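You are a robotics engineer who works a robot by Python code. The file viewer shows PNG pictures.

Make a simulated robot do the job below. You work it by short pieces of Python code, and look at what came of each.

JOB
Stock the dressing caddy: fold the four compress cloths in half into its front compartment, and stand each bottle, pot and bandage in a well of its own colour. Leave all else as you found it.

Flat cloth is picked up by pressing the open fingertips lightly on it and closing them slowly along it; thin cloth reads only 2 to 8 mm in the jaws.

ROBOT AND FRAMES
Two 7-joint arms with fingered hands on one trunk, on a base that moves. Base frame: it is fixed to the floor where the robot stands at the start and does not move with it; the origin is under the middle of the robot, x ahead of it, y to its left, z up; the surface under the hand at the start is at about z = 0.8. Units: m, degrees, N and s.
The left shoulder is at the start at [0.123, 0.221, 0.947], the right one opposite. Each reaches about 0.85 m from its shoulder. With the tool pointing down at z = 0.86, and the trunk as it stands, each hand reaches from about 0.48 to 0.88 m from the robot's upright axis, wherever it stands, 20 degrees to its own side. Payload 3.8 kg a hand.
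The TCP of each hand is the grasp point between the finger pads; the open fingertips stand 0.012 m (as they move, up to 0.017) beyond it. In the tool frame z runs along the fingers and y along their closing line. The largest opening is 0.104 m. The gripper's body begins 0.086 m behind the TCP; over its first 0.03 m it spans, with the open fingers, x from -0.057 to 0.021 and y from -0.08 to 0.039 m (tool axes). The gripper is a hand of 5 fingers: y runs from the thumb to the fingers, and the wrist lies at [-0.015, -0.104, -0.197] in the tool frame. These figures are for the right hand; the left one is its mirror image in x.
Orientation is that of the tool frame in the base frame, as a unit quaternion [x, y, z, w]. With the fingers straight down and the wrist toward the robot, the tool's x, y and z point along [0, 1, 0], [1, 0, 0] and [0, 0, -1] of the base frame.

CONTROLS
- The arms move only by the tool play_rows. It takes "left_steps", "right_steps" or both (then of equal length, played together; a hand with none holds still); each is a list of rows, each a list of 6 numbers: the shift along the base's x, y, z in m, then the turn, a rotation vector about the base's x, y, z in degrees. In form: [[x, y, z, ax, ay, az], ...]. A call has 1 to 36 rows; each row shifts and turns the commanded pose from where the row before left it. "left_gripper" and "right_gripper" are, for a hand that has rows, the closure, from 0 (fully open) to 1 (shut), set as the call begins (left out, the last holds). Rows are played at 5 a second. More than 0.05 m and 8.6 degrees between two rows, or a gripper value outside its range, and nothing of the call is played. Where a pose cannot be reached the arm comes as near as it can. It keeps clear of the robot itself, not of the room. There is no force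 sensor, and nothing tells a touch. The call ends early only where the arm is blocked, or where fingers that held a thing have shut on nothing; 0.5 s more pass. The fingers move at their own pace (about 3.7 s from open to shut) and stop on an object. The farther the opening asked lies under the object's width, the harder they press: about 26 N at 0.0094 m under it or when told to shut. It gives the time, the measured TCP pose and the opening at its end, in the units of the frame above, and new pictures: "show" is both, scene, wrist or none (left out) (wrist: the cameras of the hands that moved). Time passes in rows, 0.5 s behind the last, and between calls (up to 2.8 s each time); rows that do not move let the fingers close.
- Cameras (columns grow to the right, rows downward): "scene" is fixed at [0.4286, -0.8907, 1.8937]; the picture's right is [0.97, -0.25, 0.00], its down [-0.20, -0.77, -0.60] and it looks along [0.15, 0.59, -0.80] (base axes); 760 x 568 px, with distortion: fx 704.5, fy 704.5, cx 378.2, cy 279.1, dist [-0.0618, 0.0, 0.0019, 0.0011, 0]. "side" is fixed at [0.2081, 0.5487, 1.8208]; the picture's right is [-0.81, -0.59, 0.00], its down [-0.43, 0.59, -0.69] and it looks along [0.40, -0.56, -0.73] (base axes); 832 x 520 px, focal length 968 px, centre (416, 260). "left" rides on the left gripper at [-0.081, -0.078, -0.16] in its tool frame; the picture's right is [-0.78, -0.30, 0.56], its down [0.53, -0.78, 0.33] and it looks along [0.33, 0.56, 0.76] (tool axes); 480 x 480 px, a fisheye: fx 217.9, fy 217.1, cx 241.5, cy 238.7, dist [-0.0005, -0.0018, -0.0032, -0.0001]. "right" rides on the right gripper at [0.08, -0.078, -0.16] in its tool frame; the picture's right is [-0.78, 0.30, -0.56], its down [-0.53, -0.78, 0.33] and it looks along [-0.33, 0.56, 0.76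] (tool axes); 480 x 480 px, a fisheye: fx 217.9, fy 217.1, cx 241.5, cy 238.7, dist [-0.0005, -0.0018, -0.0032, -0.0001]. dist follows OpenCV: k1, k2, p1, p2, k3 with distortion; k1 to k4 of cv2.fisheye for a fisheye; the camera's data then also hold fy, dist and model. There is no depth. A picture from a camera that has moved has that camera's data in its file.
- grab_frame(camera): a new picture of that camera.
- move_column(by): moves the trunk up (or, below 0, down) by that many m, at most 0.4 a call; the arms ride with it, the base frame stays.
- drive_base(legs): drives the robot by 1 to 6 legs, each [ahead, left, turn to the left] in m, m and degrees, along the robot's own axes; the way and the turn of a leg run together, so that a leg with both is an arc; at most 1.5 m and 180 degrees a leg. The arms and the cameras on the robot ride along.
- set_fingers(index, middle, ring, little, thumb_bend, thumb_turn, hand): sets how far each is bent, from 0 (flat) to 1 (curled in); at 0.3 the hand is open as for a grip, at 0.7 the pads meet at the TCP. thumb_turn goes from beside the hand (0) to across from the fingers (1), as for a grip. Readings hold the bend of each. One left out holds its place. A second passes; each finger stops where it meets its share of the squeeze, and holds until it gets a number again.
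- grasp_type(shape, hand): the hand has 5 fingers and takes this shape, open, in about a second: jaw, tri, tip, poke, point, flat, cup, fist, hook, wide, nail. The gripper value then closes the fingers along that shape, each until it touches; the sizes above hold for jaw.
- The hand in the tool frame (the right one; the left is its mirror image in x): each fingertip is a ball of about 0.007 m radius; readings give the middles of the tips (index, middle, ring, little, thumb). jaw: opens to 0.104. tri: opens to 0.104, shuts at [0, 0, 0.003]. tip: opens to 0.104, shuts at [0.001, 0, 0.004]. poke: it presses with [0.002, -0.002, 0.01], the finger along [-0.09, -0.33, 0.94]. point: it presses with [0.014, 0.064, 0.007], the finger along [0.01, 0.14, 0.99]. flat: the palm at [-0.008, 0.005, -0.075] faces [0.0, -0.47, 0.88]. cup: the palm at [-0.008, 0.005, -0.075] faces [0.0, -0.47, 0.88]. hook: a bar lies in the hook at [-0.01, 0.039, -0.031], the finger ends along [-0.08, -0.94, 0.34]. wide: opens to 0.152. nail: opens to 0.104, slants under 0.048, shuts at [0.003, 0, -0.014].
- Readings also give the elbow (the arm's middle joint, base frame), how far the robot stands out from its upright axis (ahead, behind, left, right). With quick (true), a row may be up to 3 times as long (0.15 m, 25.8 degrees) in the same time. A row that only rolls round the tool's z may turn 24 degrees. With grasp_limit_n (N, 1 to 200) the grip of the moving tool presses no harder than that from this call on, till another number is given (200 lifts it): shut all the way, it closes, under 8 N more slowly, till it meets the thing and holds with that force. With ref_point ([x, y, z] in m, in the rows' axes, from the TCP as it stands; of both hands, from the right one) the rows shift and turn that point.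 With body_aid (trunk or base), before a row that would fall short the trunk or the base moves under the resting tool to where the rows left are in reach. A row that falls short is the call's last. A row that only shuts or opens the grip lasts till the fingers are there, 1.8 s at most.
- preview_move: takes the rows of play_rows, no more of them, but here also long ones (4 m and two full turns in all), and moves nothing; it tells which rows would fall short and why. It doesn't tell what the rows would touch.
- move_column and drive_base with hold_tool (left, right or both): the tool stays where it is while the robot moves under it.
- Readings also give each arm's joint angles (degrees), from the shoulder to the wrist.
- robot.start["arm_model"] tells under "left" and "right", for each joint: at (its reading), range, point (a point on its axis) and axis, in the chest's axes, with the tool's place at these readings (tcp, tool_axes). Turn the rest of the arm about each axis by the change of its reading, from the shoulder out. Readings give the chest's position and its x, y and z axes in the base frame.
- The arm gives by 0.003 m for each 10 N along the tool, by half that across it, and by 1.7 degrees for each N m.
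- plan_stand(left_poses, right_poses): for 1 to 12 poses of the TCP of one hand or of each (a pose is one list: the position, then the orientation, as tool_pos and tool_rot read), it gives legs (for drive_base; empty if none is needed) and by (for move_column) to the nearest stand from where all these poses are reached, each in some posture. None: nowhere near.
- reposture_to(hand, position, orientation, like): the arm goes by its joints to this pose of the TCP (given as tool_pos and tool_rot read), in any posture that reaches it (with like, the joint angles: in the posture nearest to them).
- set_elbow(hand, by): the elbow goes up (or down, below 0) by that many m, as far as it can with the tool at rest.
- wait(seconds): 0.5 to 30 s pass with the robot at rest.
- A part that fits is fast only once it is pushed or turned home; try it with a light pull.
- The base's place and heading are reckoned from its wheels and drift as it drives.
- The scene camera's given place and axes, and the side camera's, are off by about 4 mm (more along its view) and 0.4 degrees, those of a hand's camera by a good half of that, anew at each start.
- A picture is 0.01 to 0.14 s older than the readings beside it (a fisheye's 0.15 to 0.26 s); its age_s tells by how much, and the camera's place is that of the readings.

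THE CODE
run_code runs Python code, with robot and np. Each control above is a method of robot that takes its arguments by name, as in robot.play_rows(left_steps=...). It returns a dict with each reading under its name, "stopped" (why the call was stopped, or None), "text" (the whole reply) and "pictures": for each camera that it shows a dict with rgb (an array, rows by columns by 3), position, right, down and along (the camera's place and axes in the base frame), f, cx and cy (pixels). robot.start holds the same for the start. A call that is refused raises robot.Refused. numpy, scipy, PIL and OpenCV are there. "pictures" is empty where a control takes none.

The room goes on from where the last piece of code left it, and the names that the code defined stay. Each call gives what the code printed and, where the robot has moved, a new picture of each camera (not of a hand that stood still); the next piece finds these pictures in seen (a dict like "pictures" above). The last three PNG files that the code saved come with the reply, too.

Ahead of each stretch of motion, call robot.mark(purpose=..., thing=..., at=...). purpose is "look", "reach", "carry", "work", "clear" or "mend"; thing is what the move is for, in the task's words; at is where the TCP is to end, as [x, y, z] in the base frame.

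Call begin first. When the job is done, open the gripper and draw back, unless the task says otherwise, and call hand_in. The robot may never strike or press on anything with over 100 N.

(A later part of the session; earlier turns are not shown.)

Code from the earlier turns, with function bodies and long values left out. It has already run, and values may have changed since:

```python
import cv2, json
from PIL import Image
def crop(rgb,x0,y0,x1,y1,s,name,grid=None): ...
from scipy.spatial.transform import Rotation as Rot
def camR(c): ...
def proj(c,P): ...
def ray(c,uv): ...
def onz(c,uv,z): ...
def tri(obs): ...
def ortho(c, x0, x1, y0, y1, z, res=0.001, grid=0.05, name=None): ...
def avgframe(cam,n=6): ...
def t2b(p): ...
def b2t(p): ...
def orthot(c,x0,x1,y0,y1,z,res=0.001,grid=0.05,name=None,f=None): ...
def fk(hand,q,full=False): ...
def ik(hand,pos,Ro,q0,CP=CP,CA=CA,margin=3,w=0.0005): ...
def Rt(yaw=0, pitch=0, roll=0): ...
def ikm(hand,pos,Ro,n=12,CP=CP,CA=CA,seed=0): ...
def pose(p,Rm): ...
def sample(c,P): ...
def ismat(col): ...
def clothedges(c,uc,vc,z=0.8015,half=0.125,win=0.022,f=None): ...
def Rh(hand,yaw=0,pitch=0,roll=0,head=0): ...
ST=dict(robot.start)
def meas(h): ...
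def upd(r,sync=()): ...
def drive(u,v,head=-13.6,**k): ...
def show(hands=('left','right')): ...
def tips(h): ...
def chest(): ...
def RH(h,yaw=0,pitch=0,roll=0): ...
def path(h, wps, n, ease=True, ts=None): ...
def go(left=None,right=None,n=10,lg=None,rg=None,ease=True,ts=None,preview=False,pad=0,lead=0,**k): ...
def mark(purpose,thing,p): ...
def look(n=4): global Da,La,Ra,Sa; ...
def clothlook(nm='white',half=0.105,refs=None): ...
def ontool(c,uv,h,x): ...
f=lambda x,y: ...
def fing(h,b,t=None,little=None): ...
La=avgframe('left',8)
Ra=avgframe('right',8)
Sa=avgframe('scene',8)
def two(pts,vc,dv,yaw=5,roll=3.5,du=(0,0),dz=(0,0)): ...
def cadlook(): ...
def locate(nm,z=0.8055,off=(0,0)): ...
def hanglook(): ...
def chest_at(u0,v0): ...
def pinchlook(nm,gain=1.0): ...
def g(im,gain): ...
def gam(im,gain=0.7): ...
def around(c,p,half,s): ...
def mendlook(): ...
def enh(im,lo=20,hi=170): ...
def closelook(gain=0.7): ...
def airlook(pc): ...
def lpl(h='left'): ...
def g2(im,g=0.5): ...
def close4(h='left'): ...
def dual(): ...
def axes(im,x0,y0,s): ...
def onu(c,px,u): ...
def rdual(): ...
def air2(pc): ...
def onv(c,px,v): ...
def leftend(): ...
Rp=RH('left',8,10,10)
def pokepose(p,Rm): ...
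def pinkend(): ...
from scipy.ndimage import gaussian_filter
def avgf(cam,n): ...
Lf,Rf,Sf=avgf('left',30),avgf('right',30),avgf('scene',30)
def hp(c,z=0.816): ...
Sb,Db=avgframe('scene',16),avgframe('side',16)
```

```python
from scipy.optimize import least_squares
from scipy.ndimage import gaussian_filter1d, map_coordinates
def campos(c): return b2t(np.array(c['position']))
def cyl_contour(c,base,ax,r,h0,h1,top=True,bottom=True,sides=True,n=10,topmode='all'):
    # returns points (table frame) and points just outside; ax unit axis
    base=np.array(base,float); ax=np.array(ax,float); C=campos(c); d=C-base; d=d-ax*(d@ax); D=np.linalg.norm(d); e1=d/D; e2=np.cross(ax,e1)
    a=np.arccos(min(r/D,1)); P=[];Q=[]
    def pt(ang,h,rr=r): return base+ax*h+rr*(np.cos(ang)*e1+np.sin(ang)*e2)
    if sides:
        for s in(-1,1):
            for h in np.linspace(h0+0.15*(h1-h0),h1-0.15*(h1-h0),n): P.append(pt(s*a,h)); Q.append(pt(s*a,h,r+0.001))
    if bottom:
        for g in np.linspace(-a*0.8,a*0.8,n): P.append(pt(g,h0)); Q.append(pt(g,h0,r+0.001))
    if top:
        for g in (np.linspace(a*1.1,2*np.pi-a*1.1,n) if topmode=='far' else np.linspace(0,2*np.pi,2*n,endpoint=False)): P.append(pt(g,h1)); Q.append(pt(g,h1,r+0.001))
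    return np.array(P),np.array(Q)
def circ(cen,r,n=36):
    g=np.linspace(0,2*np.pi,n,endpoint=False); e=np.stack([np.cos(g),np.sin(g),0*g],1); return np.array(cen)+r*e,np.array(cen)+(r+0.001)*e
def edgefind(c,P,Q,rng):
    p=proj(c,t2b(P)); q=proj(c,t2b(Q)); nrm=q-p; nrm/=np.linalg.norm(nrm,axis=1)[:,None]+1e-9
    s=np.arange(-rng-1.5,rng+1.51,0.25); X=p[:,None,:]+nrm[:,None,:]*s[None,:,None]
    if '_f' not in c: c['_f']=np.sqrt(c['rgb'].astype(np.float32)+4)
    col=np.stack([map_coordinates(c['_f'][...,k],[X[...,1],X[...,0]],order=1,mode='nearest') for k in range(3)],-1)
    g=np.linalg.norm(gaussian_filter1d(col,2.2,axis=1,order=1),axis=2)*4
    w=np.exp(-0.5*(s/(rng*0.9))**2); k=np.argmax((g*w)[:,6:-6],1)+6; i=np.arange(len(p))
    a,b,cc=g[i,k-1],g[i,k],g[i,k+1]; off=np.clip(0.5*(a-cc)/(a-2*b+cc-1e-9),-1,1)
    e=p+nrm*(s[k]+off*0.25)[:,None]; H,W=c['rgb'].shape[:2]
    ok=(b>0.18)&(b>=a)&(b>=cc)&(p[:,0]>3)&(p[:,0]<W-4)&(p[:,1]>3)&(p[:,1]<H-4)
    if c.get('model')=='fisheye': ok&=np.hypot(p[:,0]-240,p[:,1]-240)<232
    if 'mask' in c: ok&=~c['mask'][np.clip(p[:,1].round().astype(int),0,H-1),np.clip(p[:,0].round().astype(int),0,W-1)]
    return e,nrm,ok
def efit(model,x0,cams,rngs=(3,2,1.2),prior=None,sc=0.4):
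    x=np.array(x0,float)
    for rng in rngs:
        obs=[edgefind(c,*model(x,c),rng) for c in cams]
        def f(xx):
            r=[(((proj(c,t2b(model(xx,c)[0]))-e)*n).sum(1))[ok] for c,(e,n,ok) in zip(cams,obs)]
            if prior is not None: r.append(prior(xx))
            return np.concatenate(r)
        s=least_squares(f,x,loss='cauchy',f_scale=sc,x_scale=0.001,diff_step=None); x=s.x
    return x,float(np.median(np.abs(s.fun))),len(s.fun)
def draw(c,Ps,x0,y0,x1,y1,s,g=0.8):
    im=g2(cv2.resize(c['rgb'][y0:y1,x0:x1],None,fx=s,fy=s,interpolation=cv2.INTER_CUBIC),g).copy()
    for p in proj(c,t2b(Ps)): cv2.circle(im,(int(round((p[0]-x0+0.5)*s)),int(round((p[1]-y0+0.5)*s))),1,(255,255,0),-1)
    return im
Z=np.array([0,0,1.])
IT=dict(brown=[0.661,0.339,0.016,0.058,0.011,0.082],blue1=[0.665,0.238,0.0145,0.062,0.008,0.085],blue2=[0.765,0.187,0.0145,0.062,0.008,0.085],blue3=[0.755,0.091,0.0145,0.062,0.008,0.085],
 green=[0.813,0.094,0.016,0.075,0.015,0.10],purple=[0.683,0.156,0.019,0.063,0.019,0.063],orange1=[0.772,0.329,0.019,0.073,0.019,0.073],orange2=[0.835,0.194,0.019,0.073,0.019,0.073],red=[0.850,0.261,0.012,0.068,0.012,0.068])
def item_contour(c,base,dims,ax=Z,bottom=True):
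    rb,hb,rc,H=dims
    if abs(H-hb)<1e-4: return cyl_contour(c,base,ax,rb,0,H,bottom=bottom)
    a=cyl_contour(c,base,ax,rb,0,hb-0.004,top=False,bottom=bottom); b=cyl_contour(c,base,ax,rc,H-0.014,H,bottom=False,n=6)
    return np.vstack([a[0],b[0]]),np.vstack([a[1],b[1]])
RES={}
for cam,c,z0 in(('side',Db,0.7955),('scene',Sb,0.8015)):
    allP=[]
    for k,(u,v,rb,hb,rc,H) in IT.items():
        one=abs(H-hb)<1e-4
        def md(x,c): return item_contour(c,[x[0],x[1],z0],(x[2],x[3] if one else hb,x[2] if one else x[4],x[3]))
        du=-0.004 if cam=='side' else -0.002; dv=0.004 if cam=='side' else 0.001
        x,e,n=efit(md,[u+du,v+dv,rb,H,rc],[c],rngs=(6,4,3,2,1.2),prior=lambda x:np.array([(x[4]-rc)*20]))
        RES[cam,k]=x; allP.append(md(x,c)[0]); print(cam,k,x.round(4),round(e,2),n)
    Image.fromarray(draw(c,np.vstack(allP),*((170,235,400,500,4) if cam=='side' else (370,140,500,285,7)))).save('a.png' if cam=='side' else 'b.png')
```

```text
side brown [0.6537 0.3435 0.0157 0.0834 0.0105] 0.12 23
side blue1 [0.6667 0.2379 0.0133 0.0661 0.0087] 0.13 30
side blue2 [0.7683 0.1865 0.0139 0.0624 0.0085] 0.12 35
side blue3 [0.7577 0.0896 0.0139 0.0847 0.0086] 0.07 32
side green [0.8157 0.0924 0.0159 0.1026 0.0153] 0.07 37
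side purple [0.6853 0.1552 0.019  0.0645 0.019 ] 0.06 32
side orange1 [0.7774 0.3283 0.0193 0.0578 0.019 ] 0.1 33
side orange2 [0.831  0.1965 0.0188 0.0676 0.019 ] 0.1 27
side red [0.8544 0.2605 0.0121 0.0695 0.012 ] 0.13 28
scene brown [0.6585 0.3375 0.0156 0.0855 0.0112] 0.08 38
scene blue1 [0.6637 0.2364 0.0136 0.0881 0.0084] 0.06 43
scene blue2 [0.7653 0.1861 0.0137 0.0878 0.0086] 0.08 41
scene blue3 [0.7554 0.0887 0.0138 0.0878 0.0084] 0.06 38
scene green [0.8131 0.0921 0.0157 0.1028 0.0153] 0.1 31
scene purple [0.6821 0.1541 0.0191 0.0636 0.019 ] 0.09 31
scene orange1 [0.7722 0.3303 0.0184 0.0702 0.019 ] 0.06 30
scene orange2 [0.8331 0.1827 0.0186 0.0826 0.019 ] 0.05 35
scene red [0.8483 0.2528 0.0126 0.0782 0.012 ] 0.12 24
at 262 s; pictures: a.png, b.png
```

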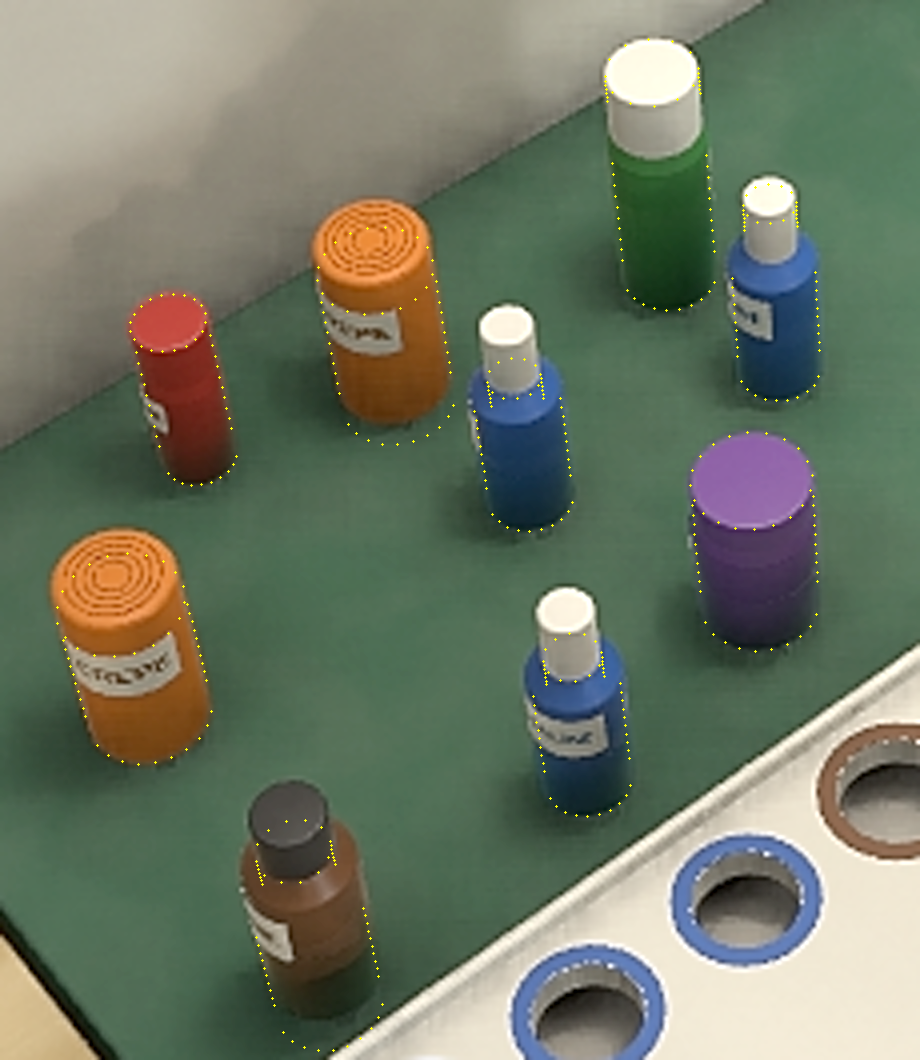

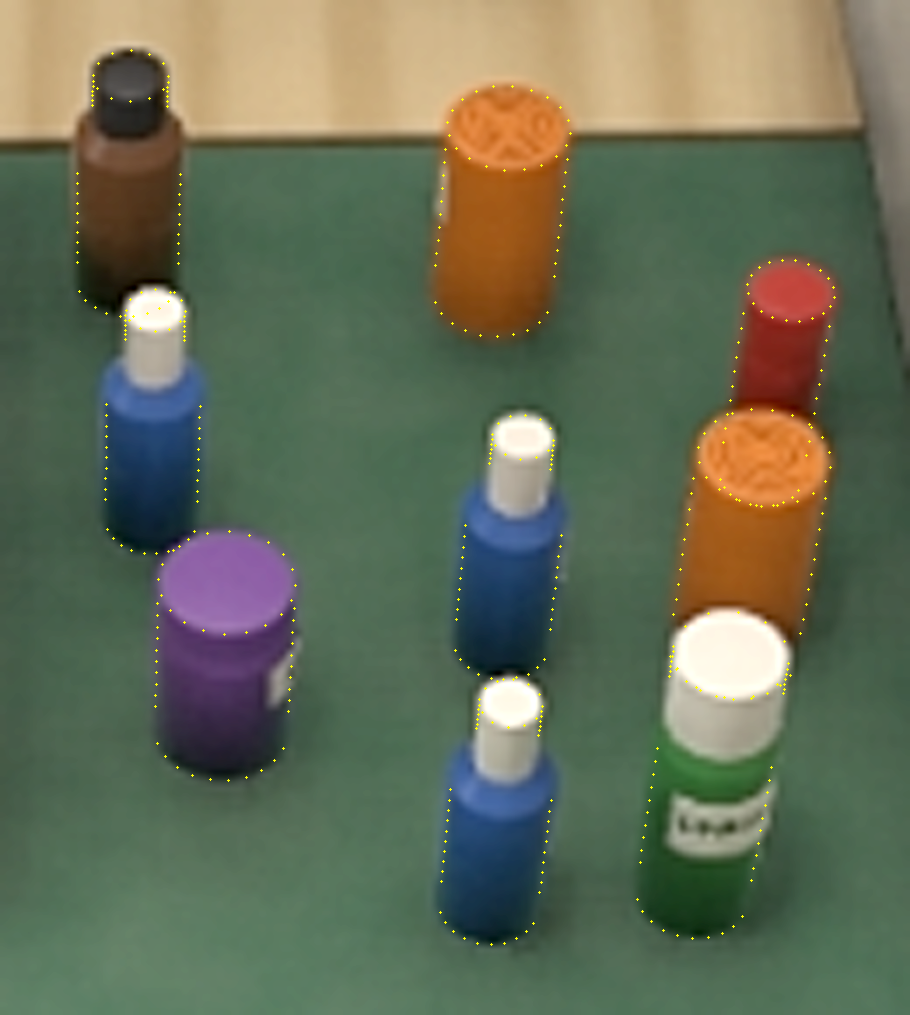

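```python
DIM=dict(brown=(0.016,0.062,0.011,0.0855),blue=(0.014,0.062,0.0085,0.088),green=(0.016,0.078,0.0153,0.1028),purple=(0.019,0.064,0.019,0.064),orange=(0.0188,0.071,0.0188,0.071),red=(0.012,0.0695,0.012,0.0695))
def dim(k): return DIM[k.rstrip('123')]
POS={k:RES['scene',k][:2].copy() for k in IT}; POS['orange2']=np.array([0.834,0.1925]); POS['red']=np.array([0.8505,0.260])
for cam,c,z0,off in(('side',Db,0.7955,(0.0028,0.001)),('scene',Sb,0.8015,(0,0))):
    for k in IT:
        bot=not(cam=='scene' and k in('red','orange2','brown'))
        def md(x,c): return item_contour(c,[x[0],x[1],z0],dim(k),bottom=bot)
        x,e,n=efit(md,POS[k]+off,[c],rngs=(2.5,2,1.2)); RES[cam,k]=x
for k in IT: print(k,RES['scene',k].round(4),((RES['side',k]-RES['scene',k])*1000).round(1))
WL=dict(green=(0.585,0.119,0.024),brown=(0.585,0.178,0.024),blueA=(0.585,0.236,0.0225),blueB=(0.585,0.295,0.0225),blueC=(0.585,0.354,0.0225),red=(0.524,0.119,0.0205),purple=(0.524,0.178,0.027),orangeA=(0.524,0.295,0.0265),orangeB=(0.524,0.353,0.0265))
look(10)
for cam,c,zd,off in(('scene',Sb,0.832,(-0.003,0)),('side',Db,0.826,(0,0)),('left',La,0.836,(0.003,0)),('right',Ra,0.836,(-0.003,0))):
    allP=[]
    for k,(u,v,r) in WL.items():
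        if cam=='side' and k=='orangeB': continue
        md=lambda x,c: circ([x[0],x[1],zd],x[2])
        x,e,n=efit(md,[u+off[0],v+off[1],r+0.001],[c],rngs=(2.5,2,1.2)); RES[cam,'w'+k]=x; allP.append(md(x,c)[0])
        print(cam,k,x.round(4),round(e,2),n)
    if cam=='scene': Image.fromarray(draw(c,np.vstack(allP),298,148,375,265,8)).save('a.png')
    if cam=='right': Image.fromarray(draw(c,np.vstack(allP),75,125,250,270,6)).save('b.png')
```

```text
brown [0.6586 0.3375] [5. 1.]
blue1 [0.6637 0.2365] [3.9 1. ]
blue2 [0.7653 0.1862] [3.2 0.2]
blue3 [0.7554 0.0888] [2.5 0.7]
green [0.8132 0.0923] [2.4 0.2]
purple [0.6822 0.1539] [3.3 1.1]
orange1 [0.7718 0.3299] [ 5.3 -1.2]
orange2 [0.8353 0.1937] [ 1.4 -0.6]
red [0.8504 0.2611] [ 3.9 -0.7]
scene green [0.5812 0.1219 0.0243] 0.05 29
scene brown [0.5805 0.1803 0.0243] 0.07 34
scene blueA [0.58   0.2387 0.0223] 0.05 27
scene blueB [0.5794 0.297  0.0222] 0.07 26
scene blueC [0.5788 0.3552 0.0222] 0.07 32
scene red [0.5199 0.1213 0.0203] 0.08 32
scene purple [0.5192 0.1797 0.0274] 0.07 31
scene orangeA [0.5181 0.2963 0.0265] 0.06 26
scene orangeB [0.5176 0.3544 0.0263] 0.07 29
side green [0.5854 0.1213 0.0244] 0.08 32
side brown [0.5852 0.1795 0.0244] 0.07 29
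side blueA [0.5852 0.2375 0.0223] 0.08 31
side blueB [0.585  0.2957 0.0224] 0.12 28
side blueC [0.5846 0.3541 0.0228] 0.07 15
side red [0.5243 0.1209 0.0204] 0.1 32
side purple [0.5241 0.1791 0.0274] 0.07 33
side orangeA [0.5241 0.2953 0.0263] 0.08 13
left green [0.5882 0.1164 0.0247] 0.05 12
left brown [0.5892 0.1747 0.0234] 0.07 6
left blueA [0.5887 0.2329 0.0227] 0.07 11
left blueB [0.59   0.2925 0.0217] 0.06 6
left blueC [0.5854 0.3535 0.0252] 0.0 5
left red [0.5257 0.1173 0.0202] 0.1 10
left purple [0.5259 0.1763 0.0285] 0.06 6
left orangeA [0.5255 0.2947 0.0286] 0.0 3
left orangeB [0.5258 0.3516 0.0284] 0.12 8
right green [0.5804 0.1206 0.0232] 0.06 18
right brown [0.5797 0.1785 0.0232] 0.04 21
right blueA [0.583  0.2324 0.0266] 0.11 7
right blueB [0.5801 0.2955 0.0219] 0.1 10
right blueC [0.583  0.3554 0.0241] 0.04 6
right red [0.5193 0.1196 0.0194] 0.06 21
right purple [0.5185 0.1776 0.0266] 0.04 25
right orangeA [0.5173 0.2936 0.0257] 0.06 25
right orangeB [0.5178 0.3546 0.0266] 0.0 2
at 262 s; pictures: a.png, b.png
```

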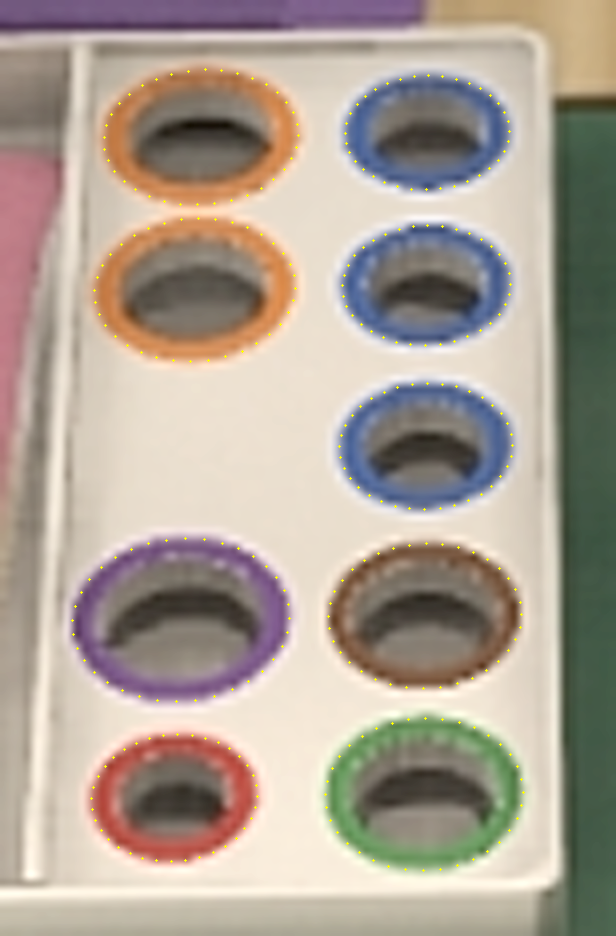

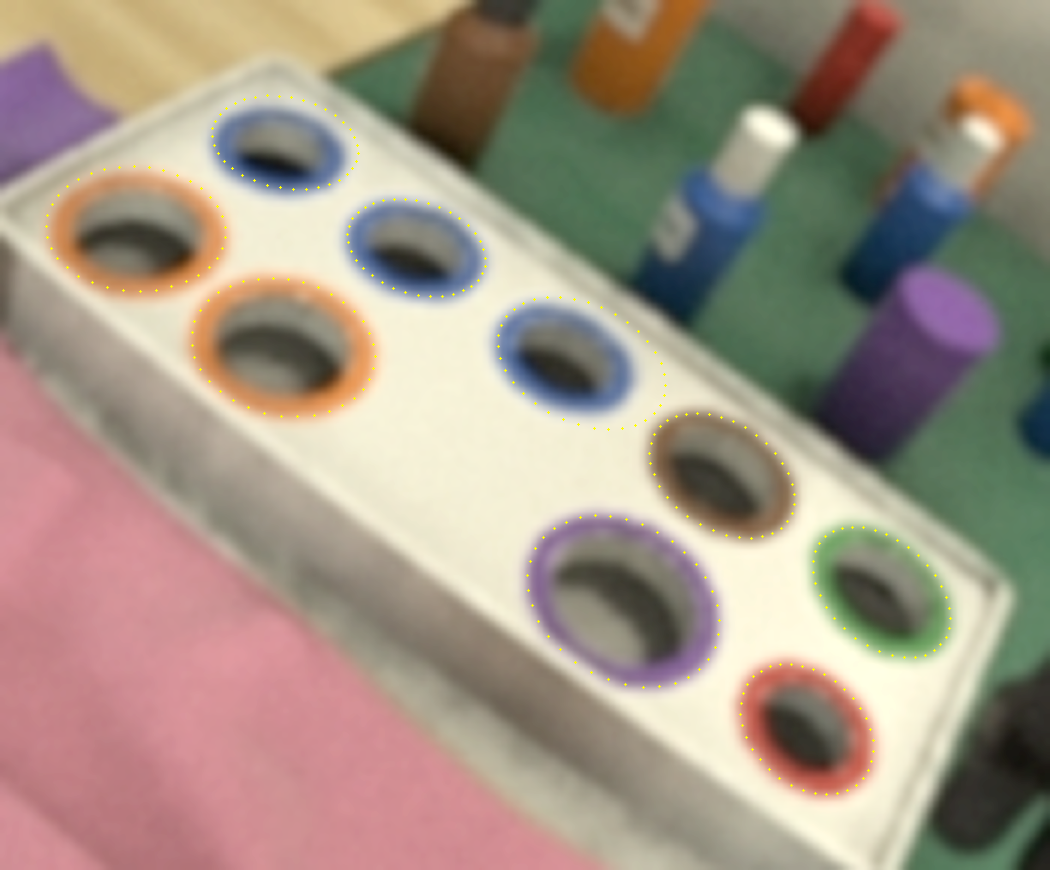

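```python
def edgefind(c,P,Q,rng):
    p=proj(c,t2b(P)); q=proj(c,t2b(Q)); nrm=q-p; nrm/=np.linalg.norm(nrm,axis=1)[:,None]+1e-9
    s=np.arange(-rng-2,rng+2.01,0.25); X=p[:,None,:]+nrm[:,None,:]*s[None,:,None]
    if '_f' not in c: c['_f']=np.sqrt(c['rgb'].astype(np.float32)+4)
    col=np.stack([map_coordinates(c['_f'][...,k],[X[...,1],X[...,0]],order=1,mode='nearest') for k in range(3)],-1)
    g=np.linalg.norm(gaussian_filter1d(col,2.4,axis=1,order=1,mode='nearest'),axis=2)*4
    pk=np.zeros_like(g,bool); pk[:,1:-1]=(g[:,1:-1]>=g[:,:-2])&(g[:,1:-1]>g[:,2:]); pk&=(np.abs(s)<=rng)[None]
    sc=np.where(pk,g*np.exp(-0.5*(s/(rng*0.8))**2),0); k=np.clip(np.argmax(sc,1),1,len(s)-2); i=np.arange(len(p))
    a,b,cc=g[i,k-1],g[i,k],g[i,k+1]; off=np.clip(0.5*(a-cc)/(a-2*b+cc-1e-9),-1,1)
    e=p+nrm*(s[k]+off*0.25)[:,None]; H,W=c['rgb'].shape[:2]
    ok=(sc[i,k]>0)&(b>0.16)&(p[:,0]>3)&(p[:,0]<W-4)&(p[:,1]>3)&(p[:,1]<H-4)
    if c.get('model')=='fisheye': ok&=np.hypot(p[:,0]-240,p[:,1]-240)<232
    if 'mask' in c: ok&=~c['mask'][np.clip(p[:,1].round().astype(int),0,H-1),np.clip(p[:,0].round().astype(int),0,W-1)]
    return e,nrm,ok
# caddy pattern: origin at blueA, du rows, dv columns
WG=dict(green=(0,-2,0.0243),brown=(0,-1,0.0243),blueA=(0,0,0.0223),blueB=(0,1,0.0223),blueC=(0,2,0.0223),red=(-1,-2,0.0203),purple=(-1,-1,0.0273),orangeA=(-1,1,0.0263),orangeB=(-1,2,0.0263))
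def wellpos(x,k):
    i,j,_=WG[k]; a=x[3]*10; du,dv=i*0.0612,j*0.0582
    return np.array([x[0]+du*np.cos(a)-dv*np.sin(a),x[1]+du*np.sin(a)+dv*np.cos(a),x[2]])
def cadmodel(keys):
    def md(x,c):
        L=[circ(wellpos(x,k),WG[k][2]+x[4],28) for k in keys]; return np.vstack([l[0] for l in L]),np.vstack([l[1] for l in L])
    return md
for cam,c,x0 in(('scene',Sb,[0.580,0.2387,0.832,0.001,0]),('side',Db,[0.585,0.2375,0.826,0,0]),('left',La,[0.589,0.233,0.836,0,0]),('right',Ra,[0.580,0.237,0.836,0.0005,0])):
    x,e,n=efit(cadmodel(list(WG)),x0,[c],rngs=(2,1.5,1.2)); print(cam,x.round(4),round(e,2),n)
cp0,ca0=chest(); b0=b2t([*ST['robot x, y, heading'][:2],0]); q0=np.array(ST['left_joint angles'])
PK=dict(purple=(0.857,3),red=(0.862,18),orange1=(0.863,3),orange2=(0.863,14),blue1=(0.882,3),blue2=(0.882,3),blue3=(0.882,3),brown=(0.881,3),green=(0.896,3))
TG=dict(purple='purple',red='red',orange1='orangeA',orange2='orangeB',blue2='blueA',blue3='blueB',blue1='blueC',brown='brown',green='green')
xc=np.array([0.585,0.236,0.836,0,0])
for u0 in(-0.03,0.0,0.03):
  for v0 in(0.0,0.078):
    cp=cp0+t2b([u0-b0[0],v0-b0[1],0]); out=[]
    for k,(z,pt) in PK.items():
        w=wellpos(xc,TG[k]); worst=[]
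        for P in([*(POS[k]+[0.005,0]),z],[*(POS[k]+[0.005,0]),z+0.09],[w[0],w[1],z+0.07],[w[0],w[1],z]):
            q,e=ik('left',t2b(P),RH('left',8,pt,2),np.array([120,40,-80,90,70,-75,45.]),cp,ca0); worst.append((e,q[3],q[5],q[1]))
        W=np.array(worst); out.append('%s e%.0f q4 %.0f-%.0f q6 %.0f q2 %.0f'%(k,W[:,0].max(),W[:,1].min(),W[:,1].max(),W[:,2].min(),W[:,3].min()))
    print(u0,v0,' | '.join(out))
```

```text
scene [ 0.5801  0.2364  0.8343  0.001  -0.    ] 0.08 252
side [5.855e-01 2.373e-01 8.254e-01 2.000e-04 2.000e-04] 0.1 192
left [ 5.883e-01  2.317e-01  8.360e-01 -5.000e-04 -3.000e-04] 0.2 233
right [ 0.5796  0.2368  0.8357  0.0013 -0.0009] 0.13 248
-0.03 0.0 purple e0 q4 78-126 q6 -84 q2 38 | red e8 q4 11-136 q6 -79 q2 13 | orange1 e1 q4 11-122 q6 -80 q2 19 | orange2 e2 q4 11-124 q6 -65 q2 7 | blue1 e0 q4 80-102 q6 -80 q2 47 | blue2 e0 q4 38-110 q6 -82 q2 20 | blue3 e0 q4 39-107 q6 -81 q2 11 | brown e0 q4 74-111 q6 -84 q2 55 | green e31 q4 11-109 q6 -86 q2 -3
-0.03 0.078 purple e0 q4 74-124 q6 -87 q2 28 | red e4 q4 11-131 q6 -86 q2 6 | orange1 e0 q4 34-125 q6 -83 q2 24 | orange2 e4 q4 11-131 q6 -69 q2 -0 | blue1 e0 q4 80-108 q6 -81 q2 39 | blue2 e0 q4 34-111 q6 -84 q2 11 | blue3 e0 q4 21-111 q6 -83 q2 -5 | brown e0 q4 80-109 q6 -86 q2 43 | green e44 q4 11-104 q6 -88 q2 -9
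0.0 0.0 purple e0 q4 87-132 q6 -85 q2 42 | red e4 q4 39-141 q6 -82 q2 28 | orange1 e0 q4 45-128 q6 -81 q2 37 | orange2 e0 q4 44-129 q6 -66 q2 25 | blue1 e0 q4 88-109 q6 -82 q2 52 | blue2 e0 q4 55-117 q6 -83 q2 29 | blue3 e0 q4 56-114 q6 -82 q2 20 | brown e0 q4 83-118 q6 -85 q2 58 | green e9 q4 11-115 q6 -88 q2 -4
0.0 0.078 purple e0 q4 83-130 q6 -89 q2 32 | red e0 q4 43-136 q6 -89 q2 23 | orange1 e0 q4 53-131 q6 -84 q2 34 | orange2 e0 q4 42-137 q6 -70 q2 16 | blue1 e0 q4 89-115 q6 -83 q2 44 | blue2 e0 q4 52-117 q6 -86 q2 20 | blue3 e0 q4 46-117 q6 -84 q2 7 | brown e0 q4 89-116 q6 -87 q2 46 | green e21 q4 11-111 q6 -90 q2 -10
0.03 0.0 purple e0 q4 95-138 q6 -87 q2 46 | red e27 q4 56-141 q6 -75 q2 37 | orange1 e0 q4 59-133 q6 -82 q2 45 | orange2 e0 q4 60-134 q6 -68 q2 33 | blue1 e0 q4 96-115 q6 -83 q2 57 | blue2 e0 q4 67-123 q6 -85 q2 35 | blue3 e0 q4 67-120 q6 -83 q2 25 | brown e0 q4 91-124 q6 -87 q2 62 | green e0 q4 38-122 q6 -90 q2 11
0.03 0.078 purple e0 q4 92-136 q6 -91 q2 35 | red e2 q4 59-141 q6 -92 q2 31 | orange1 e0 q4 65-137 q6 -85 q2 41 | orange2 e5 q4 58-141 q6 -71 q2 24 | blue1 e0 q4 96-121 q6 -85 q2 47 | blue2 e0 q4 65-124 q6 -87 q2 26 | blue3 e0 q4 60-124 q6 -85 q2 14 | brown e0 q4 96-122 q6 -89 q2 48 | green e0 q4 15-117 q6 -92 q2 -8
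at 262 s; pictures: none, as the robot has not moved
```

```python
mark('clear','pink compress cloth',[0.43,0.25,0.94])
RI=lambda yaw=8,pitch=3,roll=0: RH('left',yaw,pitch,roll)
go(left=[(pokepose([0.394,0.347,0.845],Rp),Rp),([0.415,0.325,0.905],RH('left',8,8,6)),([0.43,0.26,0.94],RI(8,5,2))],right=[([0.405,0.06,0.95],RH('right',6,12,3.5)),([0.38,-0.04,0.955],RH('right',6,12,3.5)),([0.36,-0.12,0.955],RH('right',6,12,3.5))],n=12,ts=[0.25,0.6,1])
r=robot.grasp_type(shape='tri',hand='left'); upd(r); print(ST['left_fingertips'],ST['left_bend'],ST['left_gripper_width'])
show(); cadlook()
```

```text
[[-0.0082, 0.056, 0.0039], [0.0093, 0.0564, 0.0048], [0.0253, -0.0072, -0.0542], [0.0369, -0.0088, -0.0618], [0.0003, -0.0557, 0.0025]] [0.32, 0.32, 0.95, 0.96, 0.34, 0.98] 0.0966
left t-pos [0.4308 0.2601 0.9401] err mm [0.8 0.1 0.1] rot err [-0.02  0.    0.15] w 0.0966 bend [0.32, 0.32, 0.95, 0.96, 0.34, 0.98] q [122.5, 51.9, -72.2, 98.8, 74.3, -79.9, 39.6]
right t-pos [ 0.3608 -0.1199  0.9542] err mm [ 0.8  0.1 -0.8] rot err [ 0.01 -0.06 -0.03] w 0.0203 bend [0.61, 0.62, 0.62, 0.62, 0.62, 1.0] q [142.0, 66.9, -90.1, 119.1, 78.3, -71.8, 50.9]
at 267 s; pictures: scene, right, left, side, a.png, b.png, c.png
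```

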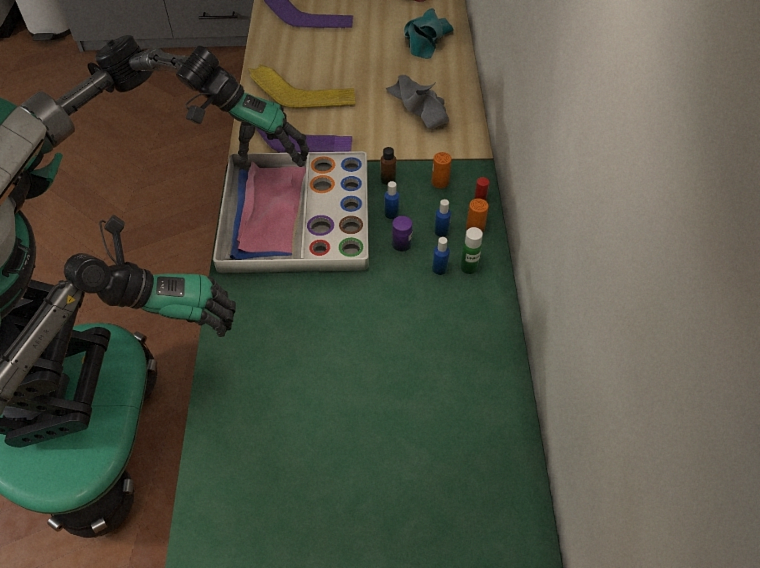

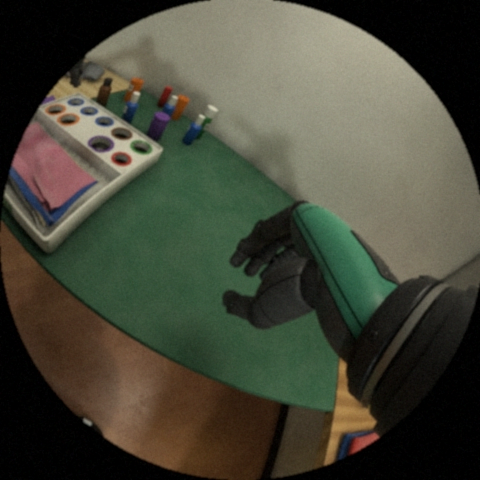

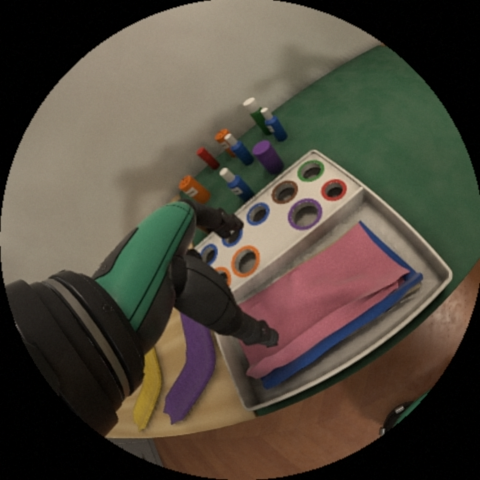

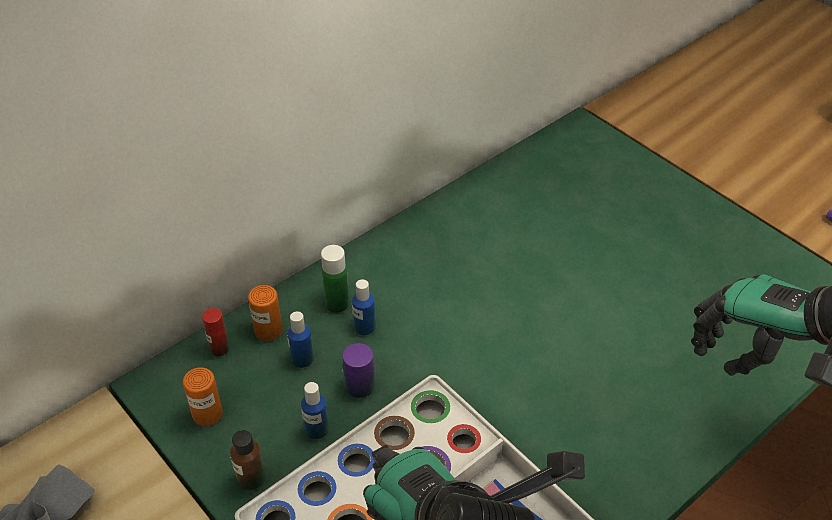

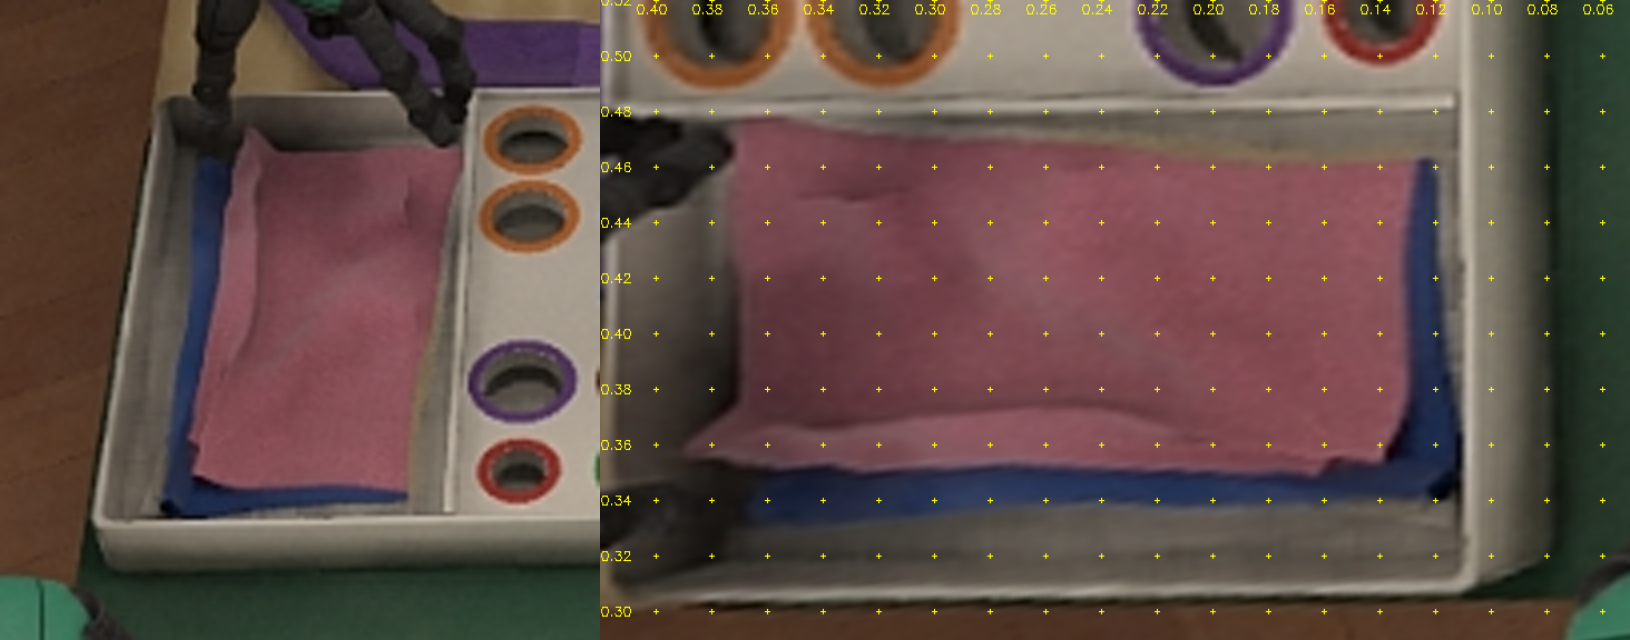

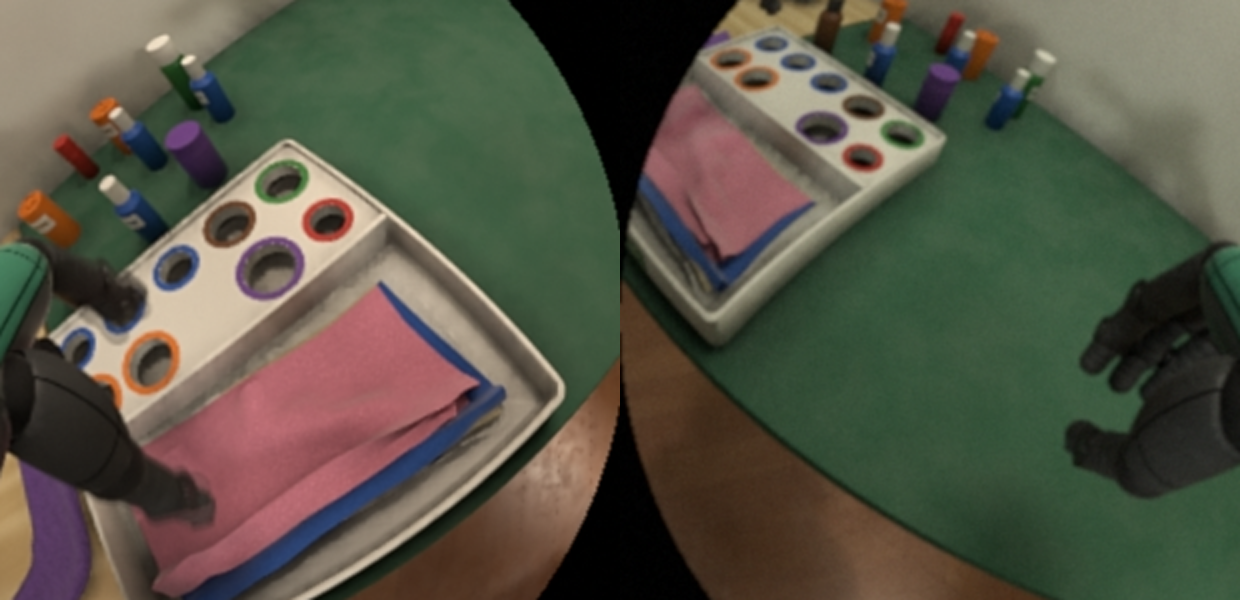

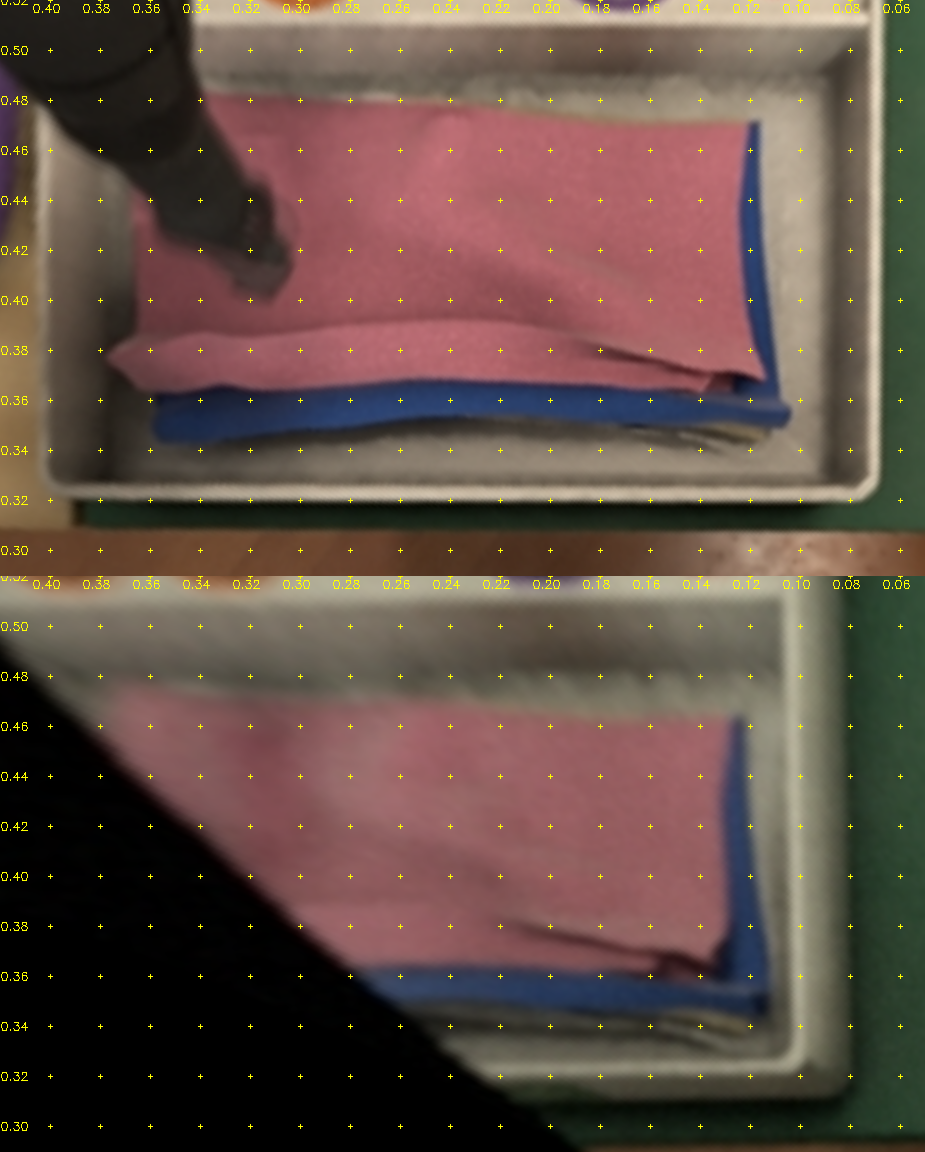

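```python
mark('reach','purple pot',[0.687,0.152,0.857])
r=drive(0.008,0.062,head=-13.6)
print(r['stopped'],ST['robot x, y, heading'],b2t([*ST['robot x, y, heading'][:2],0])); show()
look(8); print(ST['left_fingertips'],ST['left_elbow'],ST['stands out'])
Image.fromarray(axes(g2(cv2.resize(La['rgb'],None,fx=2,fy=2,interpolation=cv2.INTER_CUBIC),0.7),0,0,2)).save('a.png')
```

```text
None [0.0216, 0.0559, -13.6] [0.00784991 0.05941169 0.        ]
left t-pos [0.6639 0.2506 0.9395] err mm [0. 0. 0.] rot err [0. 0. 0.] w 0.0963 bend [0.3, 0.3, 0.95, 0.96, 0.35, 0.97] q [122.5, 51.9, -72.2, 99.0, 74.3, -79.9, 39.7]
right t-pos [ 0.5981 -0.1296  0.9535] err mm [0. 0. 0.] rot err [0. 0. 0.] w 0.0203 bend [0.61, 0.62, 0.62, 0.62, 0.62, 1.0] q [141.9, 66.9, -90.1, 119.1, 78.3, -71.8, 50.9]
[[-0.0087, 0.0577, 0.0025], [0.0089, 0.0591, 0.0041], [0.0253, -0.0072, -0.0542], [0.0369, -0.0088, -0.0618], [0.0002, -0.06, 0.0008]] [0.4379, 0.405, 0.9912] [0.73, 0.36, 0.51, 0.54]
at 273 s; pictures: scene, right, left, side, a.png
```

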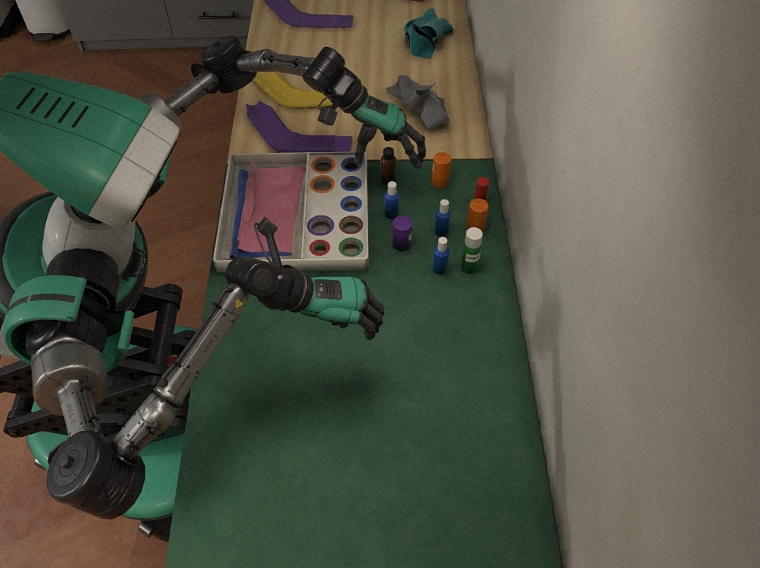

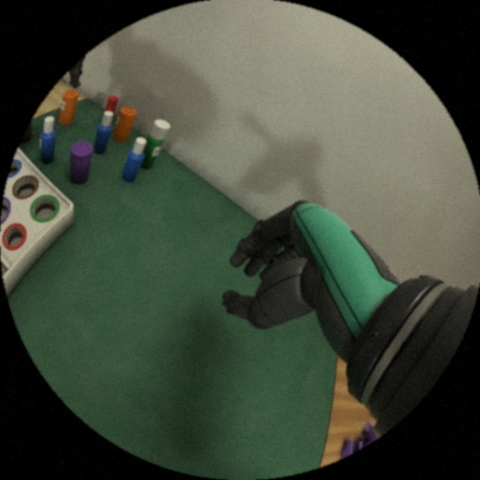

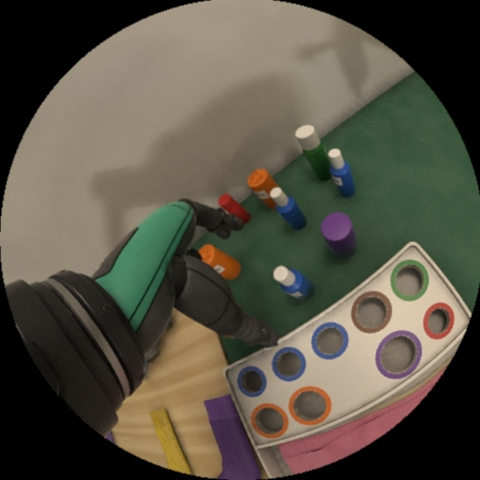

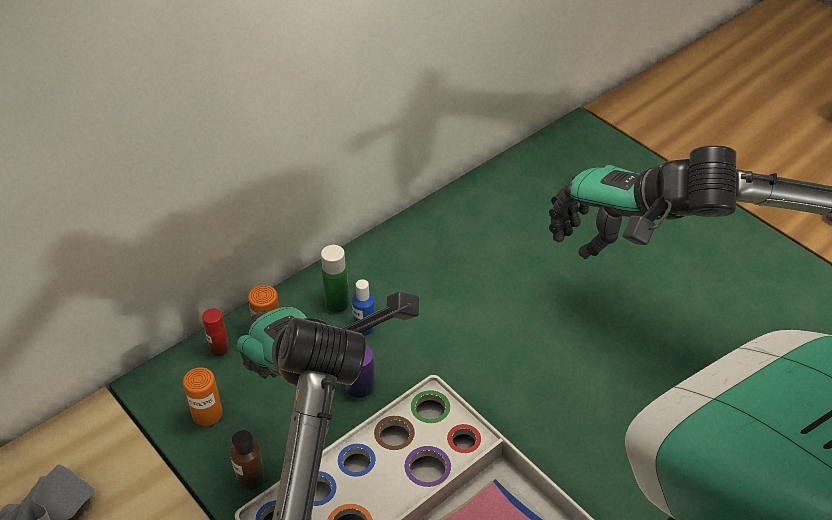

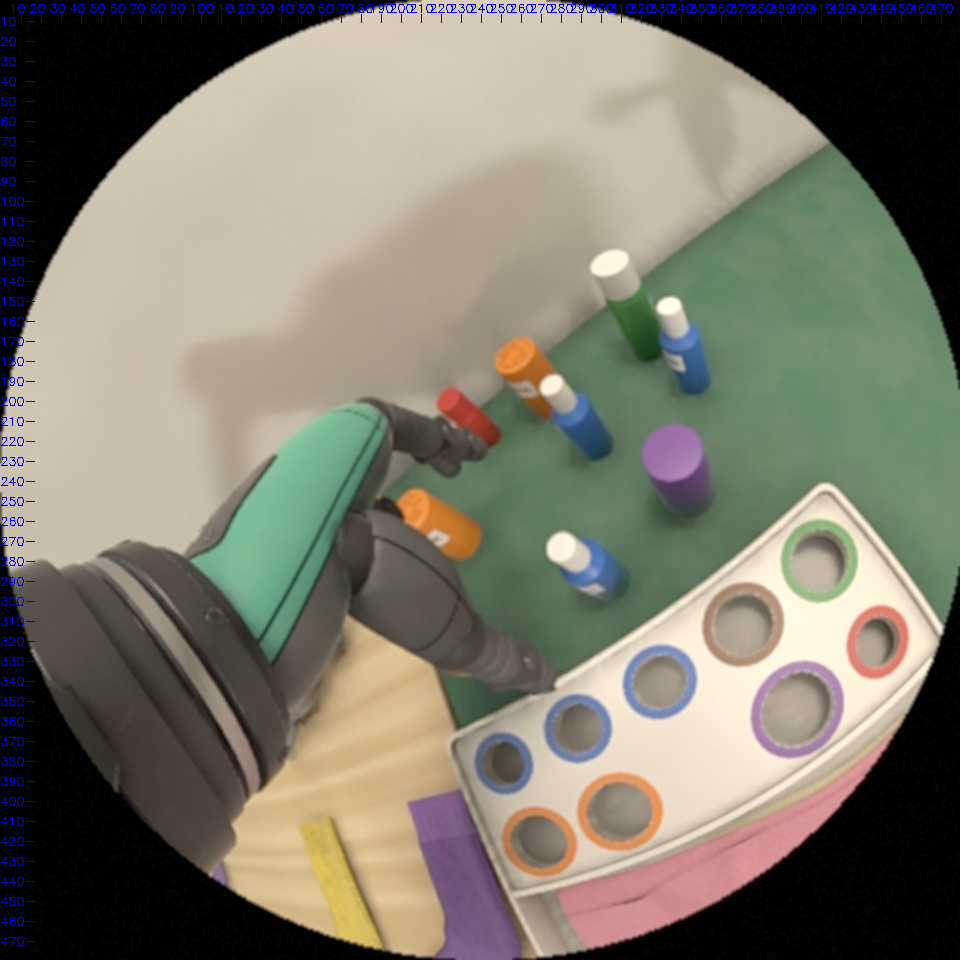

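```python
def camcorr(c,d):
    # d: shift (table frame, m) and rotation vector (table frame, /10 rad) about the camera's place
    o=dict(c); Rm=Rot.from_rotvec(t2b(np.array(d[3:6])*5)).as_matrix()
    o['position']=np.array(c['position'])+t2b(np.array(d[:3]))
    for k in('right','down','along'): o[k]=Rm@np.array(c[k])
    return o
def handmask(c):
    im=c['rgb'].astype(float); m=np.zeros(im.shape[:2],np.uint8)
    return m>0
ZT=0.8045
DIM['orange']=(0.0183,0.071,0.0183,0.071)
KI=list(IT); KW=list(WG)
def occl(c,P,items,own):
    # points hidden by other standing items
    C=campos(c); vis=np.ones(len(P),bool)
    for k,b in items.items():
        if k==own: continue
        rb,hb,rc,H=dim(k); d=P-C; dd=d[:,:2]; t=np.clip(((b[:2]-C[:2])*dd).sum(1)/(dd**2).sum(1),0,1)
        for dt in(-1,0,1):
            tt=np.clip(t+dt*rb*0.8/np.linalg.norm(dd,axis=1),0,0.995); X=C+d*tt[:,None]; rr=np.linalg.norm(X[:,:2]-b[:2],axis=1); h=X[:,2]-b[2]
            vis&=~(((rr<rb+0.002)&(h<hb+0.004)&(h>0))|((rr<rc+0.002)&(h<H+0.003)&(h>0)))
    return vis
def scene_model(c,items,cad,wells,ki=None):
    Ps=[];Qs=[];ids=[]
    for k in (ki if ki is not None else items):
        P,Q=item_contour(c,items[k],dim(k)); Ps.append(P);Qs.append(Q); ids+= [k]*len(P)
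    for k in wells:
        P,Q=circ(wellpos(cad,k),WG[k][2]+cad[4],28); Ps.append(P);Qs.append(Q); ids+=['w'+k]*len(P)
    return np.vstack(Ps),np.vstack(Qs),np.array(ids)
def visible(c,P,ids,items):
    vis=np.ones(len(P),bool)
    for k in set(ids): m=ids==k; vis[m]=occl(c,P[m],items,k)
    return vis
xl,e,n=efit(cadmodel(KW),[0.589,0.234,0.836,0,0],[La],rngs=(4,3,2,1.2)); print('left',xl.round(4),e,n)
L0=La
off=xl[:2]-[0.5801,0.2364]
x0=np.r_[np.concatenate([RES['scene',k]+off for k in KI]),xl[0],xl[1],0.836,xl[3],
  np.r_[off,ZT-0.8015,0,0,0],np.r_[xl[:2]-[0.5855,0.2373],ZT-0.7955,0,0,0],np.zeros(6)]
cams=[Sb,Db,La]
def unpack(x):
    items={k:np.array([x[2*i],x[2*i+1],ZT]) for i,k in enumerate(KI)}; cad=np.r_[x[18:22],0]
    return items,cad,[camcorr(c,x[22+6*i:28+6*i]) for i,c in enumerate(cams)]
sel=[(KI,KW),(KI,[k for k in KW if k not in('orangeB',)]),([k for k in KI if k!='brown'],KW)]
x=x0.copy()
for rng in(3,2.5,2,1.2):
    items,cad,cc=unpack(x); obs=[]
    for c,(ki,kw) in zip(cc,sel):
        P,Q,ids=scene_model(c,items,cad,kw,ki); e,nr,ok=edgefind(c,P,Q,rng); obs.append((e,nr,ok&visible(c,P,ids,items)))
    def f(xx):
        items,cad,cc=unpack(xx); r=[]
        for c,(ki,kw),(e,nr,ok) in zip(cc,sel,obs): r.append((((proj(c,t2b(scene_model(c,items,cad,kw,ki)[0]))-e)*nr).sum(1))[ok])
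        r.append(xx[22:34]*np.tile([30,30,30,200,200,200],2)); r.append(xx[34:40]*[300,300,100,200,200,600])
        return np.concatenate(r)
    s=least_squares(f,x,loss='cauchy',f_scale=0.4,x_scale=0.001,max_nfev=12); x=s.x
items,cad,cc=unpack(x); MAP=items; CAD=cad; SCOR=x[22:28].copy(); DCOR=x[28:34].copy()
print(np.median(np.abs(s.fun)),len(s.fun)); print({k:v[:2].round(4).tolist() for k,v in MAP.items()}); print(CAD.round(4))
for i in range(3): print((x[22+6*i:25+6*i]*1000).round(1),np.degrees(x[25+6*i:28+6*i]*5).round(2))
Image.fromarray(draw(cc[2],scene_model(cc[2],MAP,CAD,KW)[0],180,110,480,450,3)).save('a.png')
Image.fromarray(draw(cc[0],scene_model(cc[0],MAP,CAD,KW)[0],300,140,500,285,6)).save('b.png')
```

```text
left [ 5.921e-01  2.339e-01  8.340e-01 -3.000e-04 -0.000e+00] 0.07598805744747951 252
0.13796429786143197 1969
{'brown': [0.6686, 0.3345], 'blue1': [0.6724, 0.2329], 'blue2': [0.7735, 0.1812], 'blue3': [0.7624, 0.0841], 'green': [0.8204, 0.0868], 'purple': [0.69, 0.1502], 'orange1': [0.7821, 0.3233], 'orange2': [0.8437, 0.187], 'red': [0.8596, 0.255]}
[ 5.886e-01  2.343e-01  8.372e-01 -2.000e-04  0.000e+00]
[-0.6 -0.6  8.2] [-0.21  0.19 -0.73]
[3.2 3.5 6.5] [-0.27 -0.16 -0.29]
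[-0. -0.  3.] [0.08 0.74 0.07]
at 273 s; pictures: a.png, b.png
```

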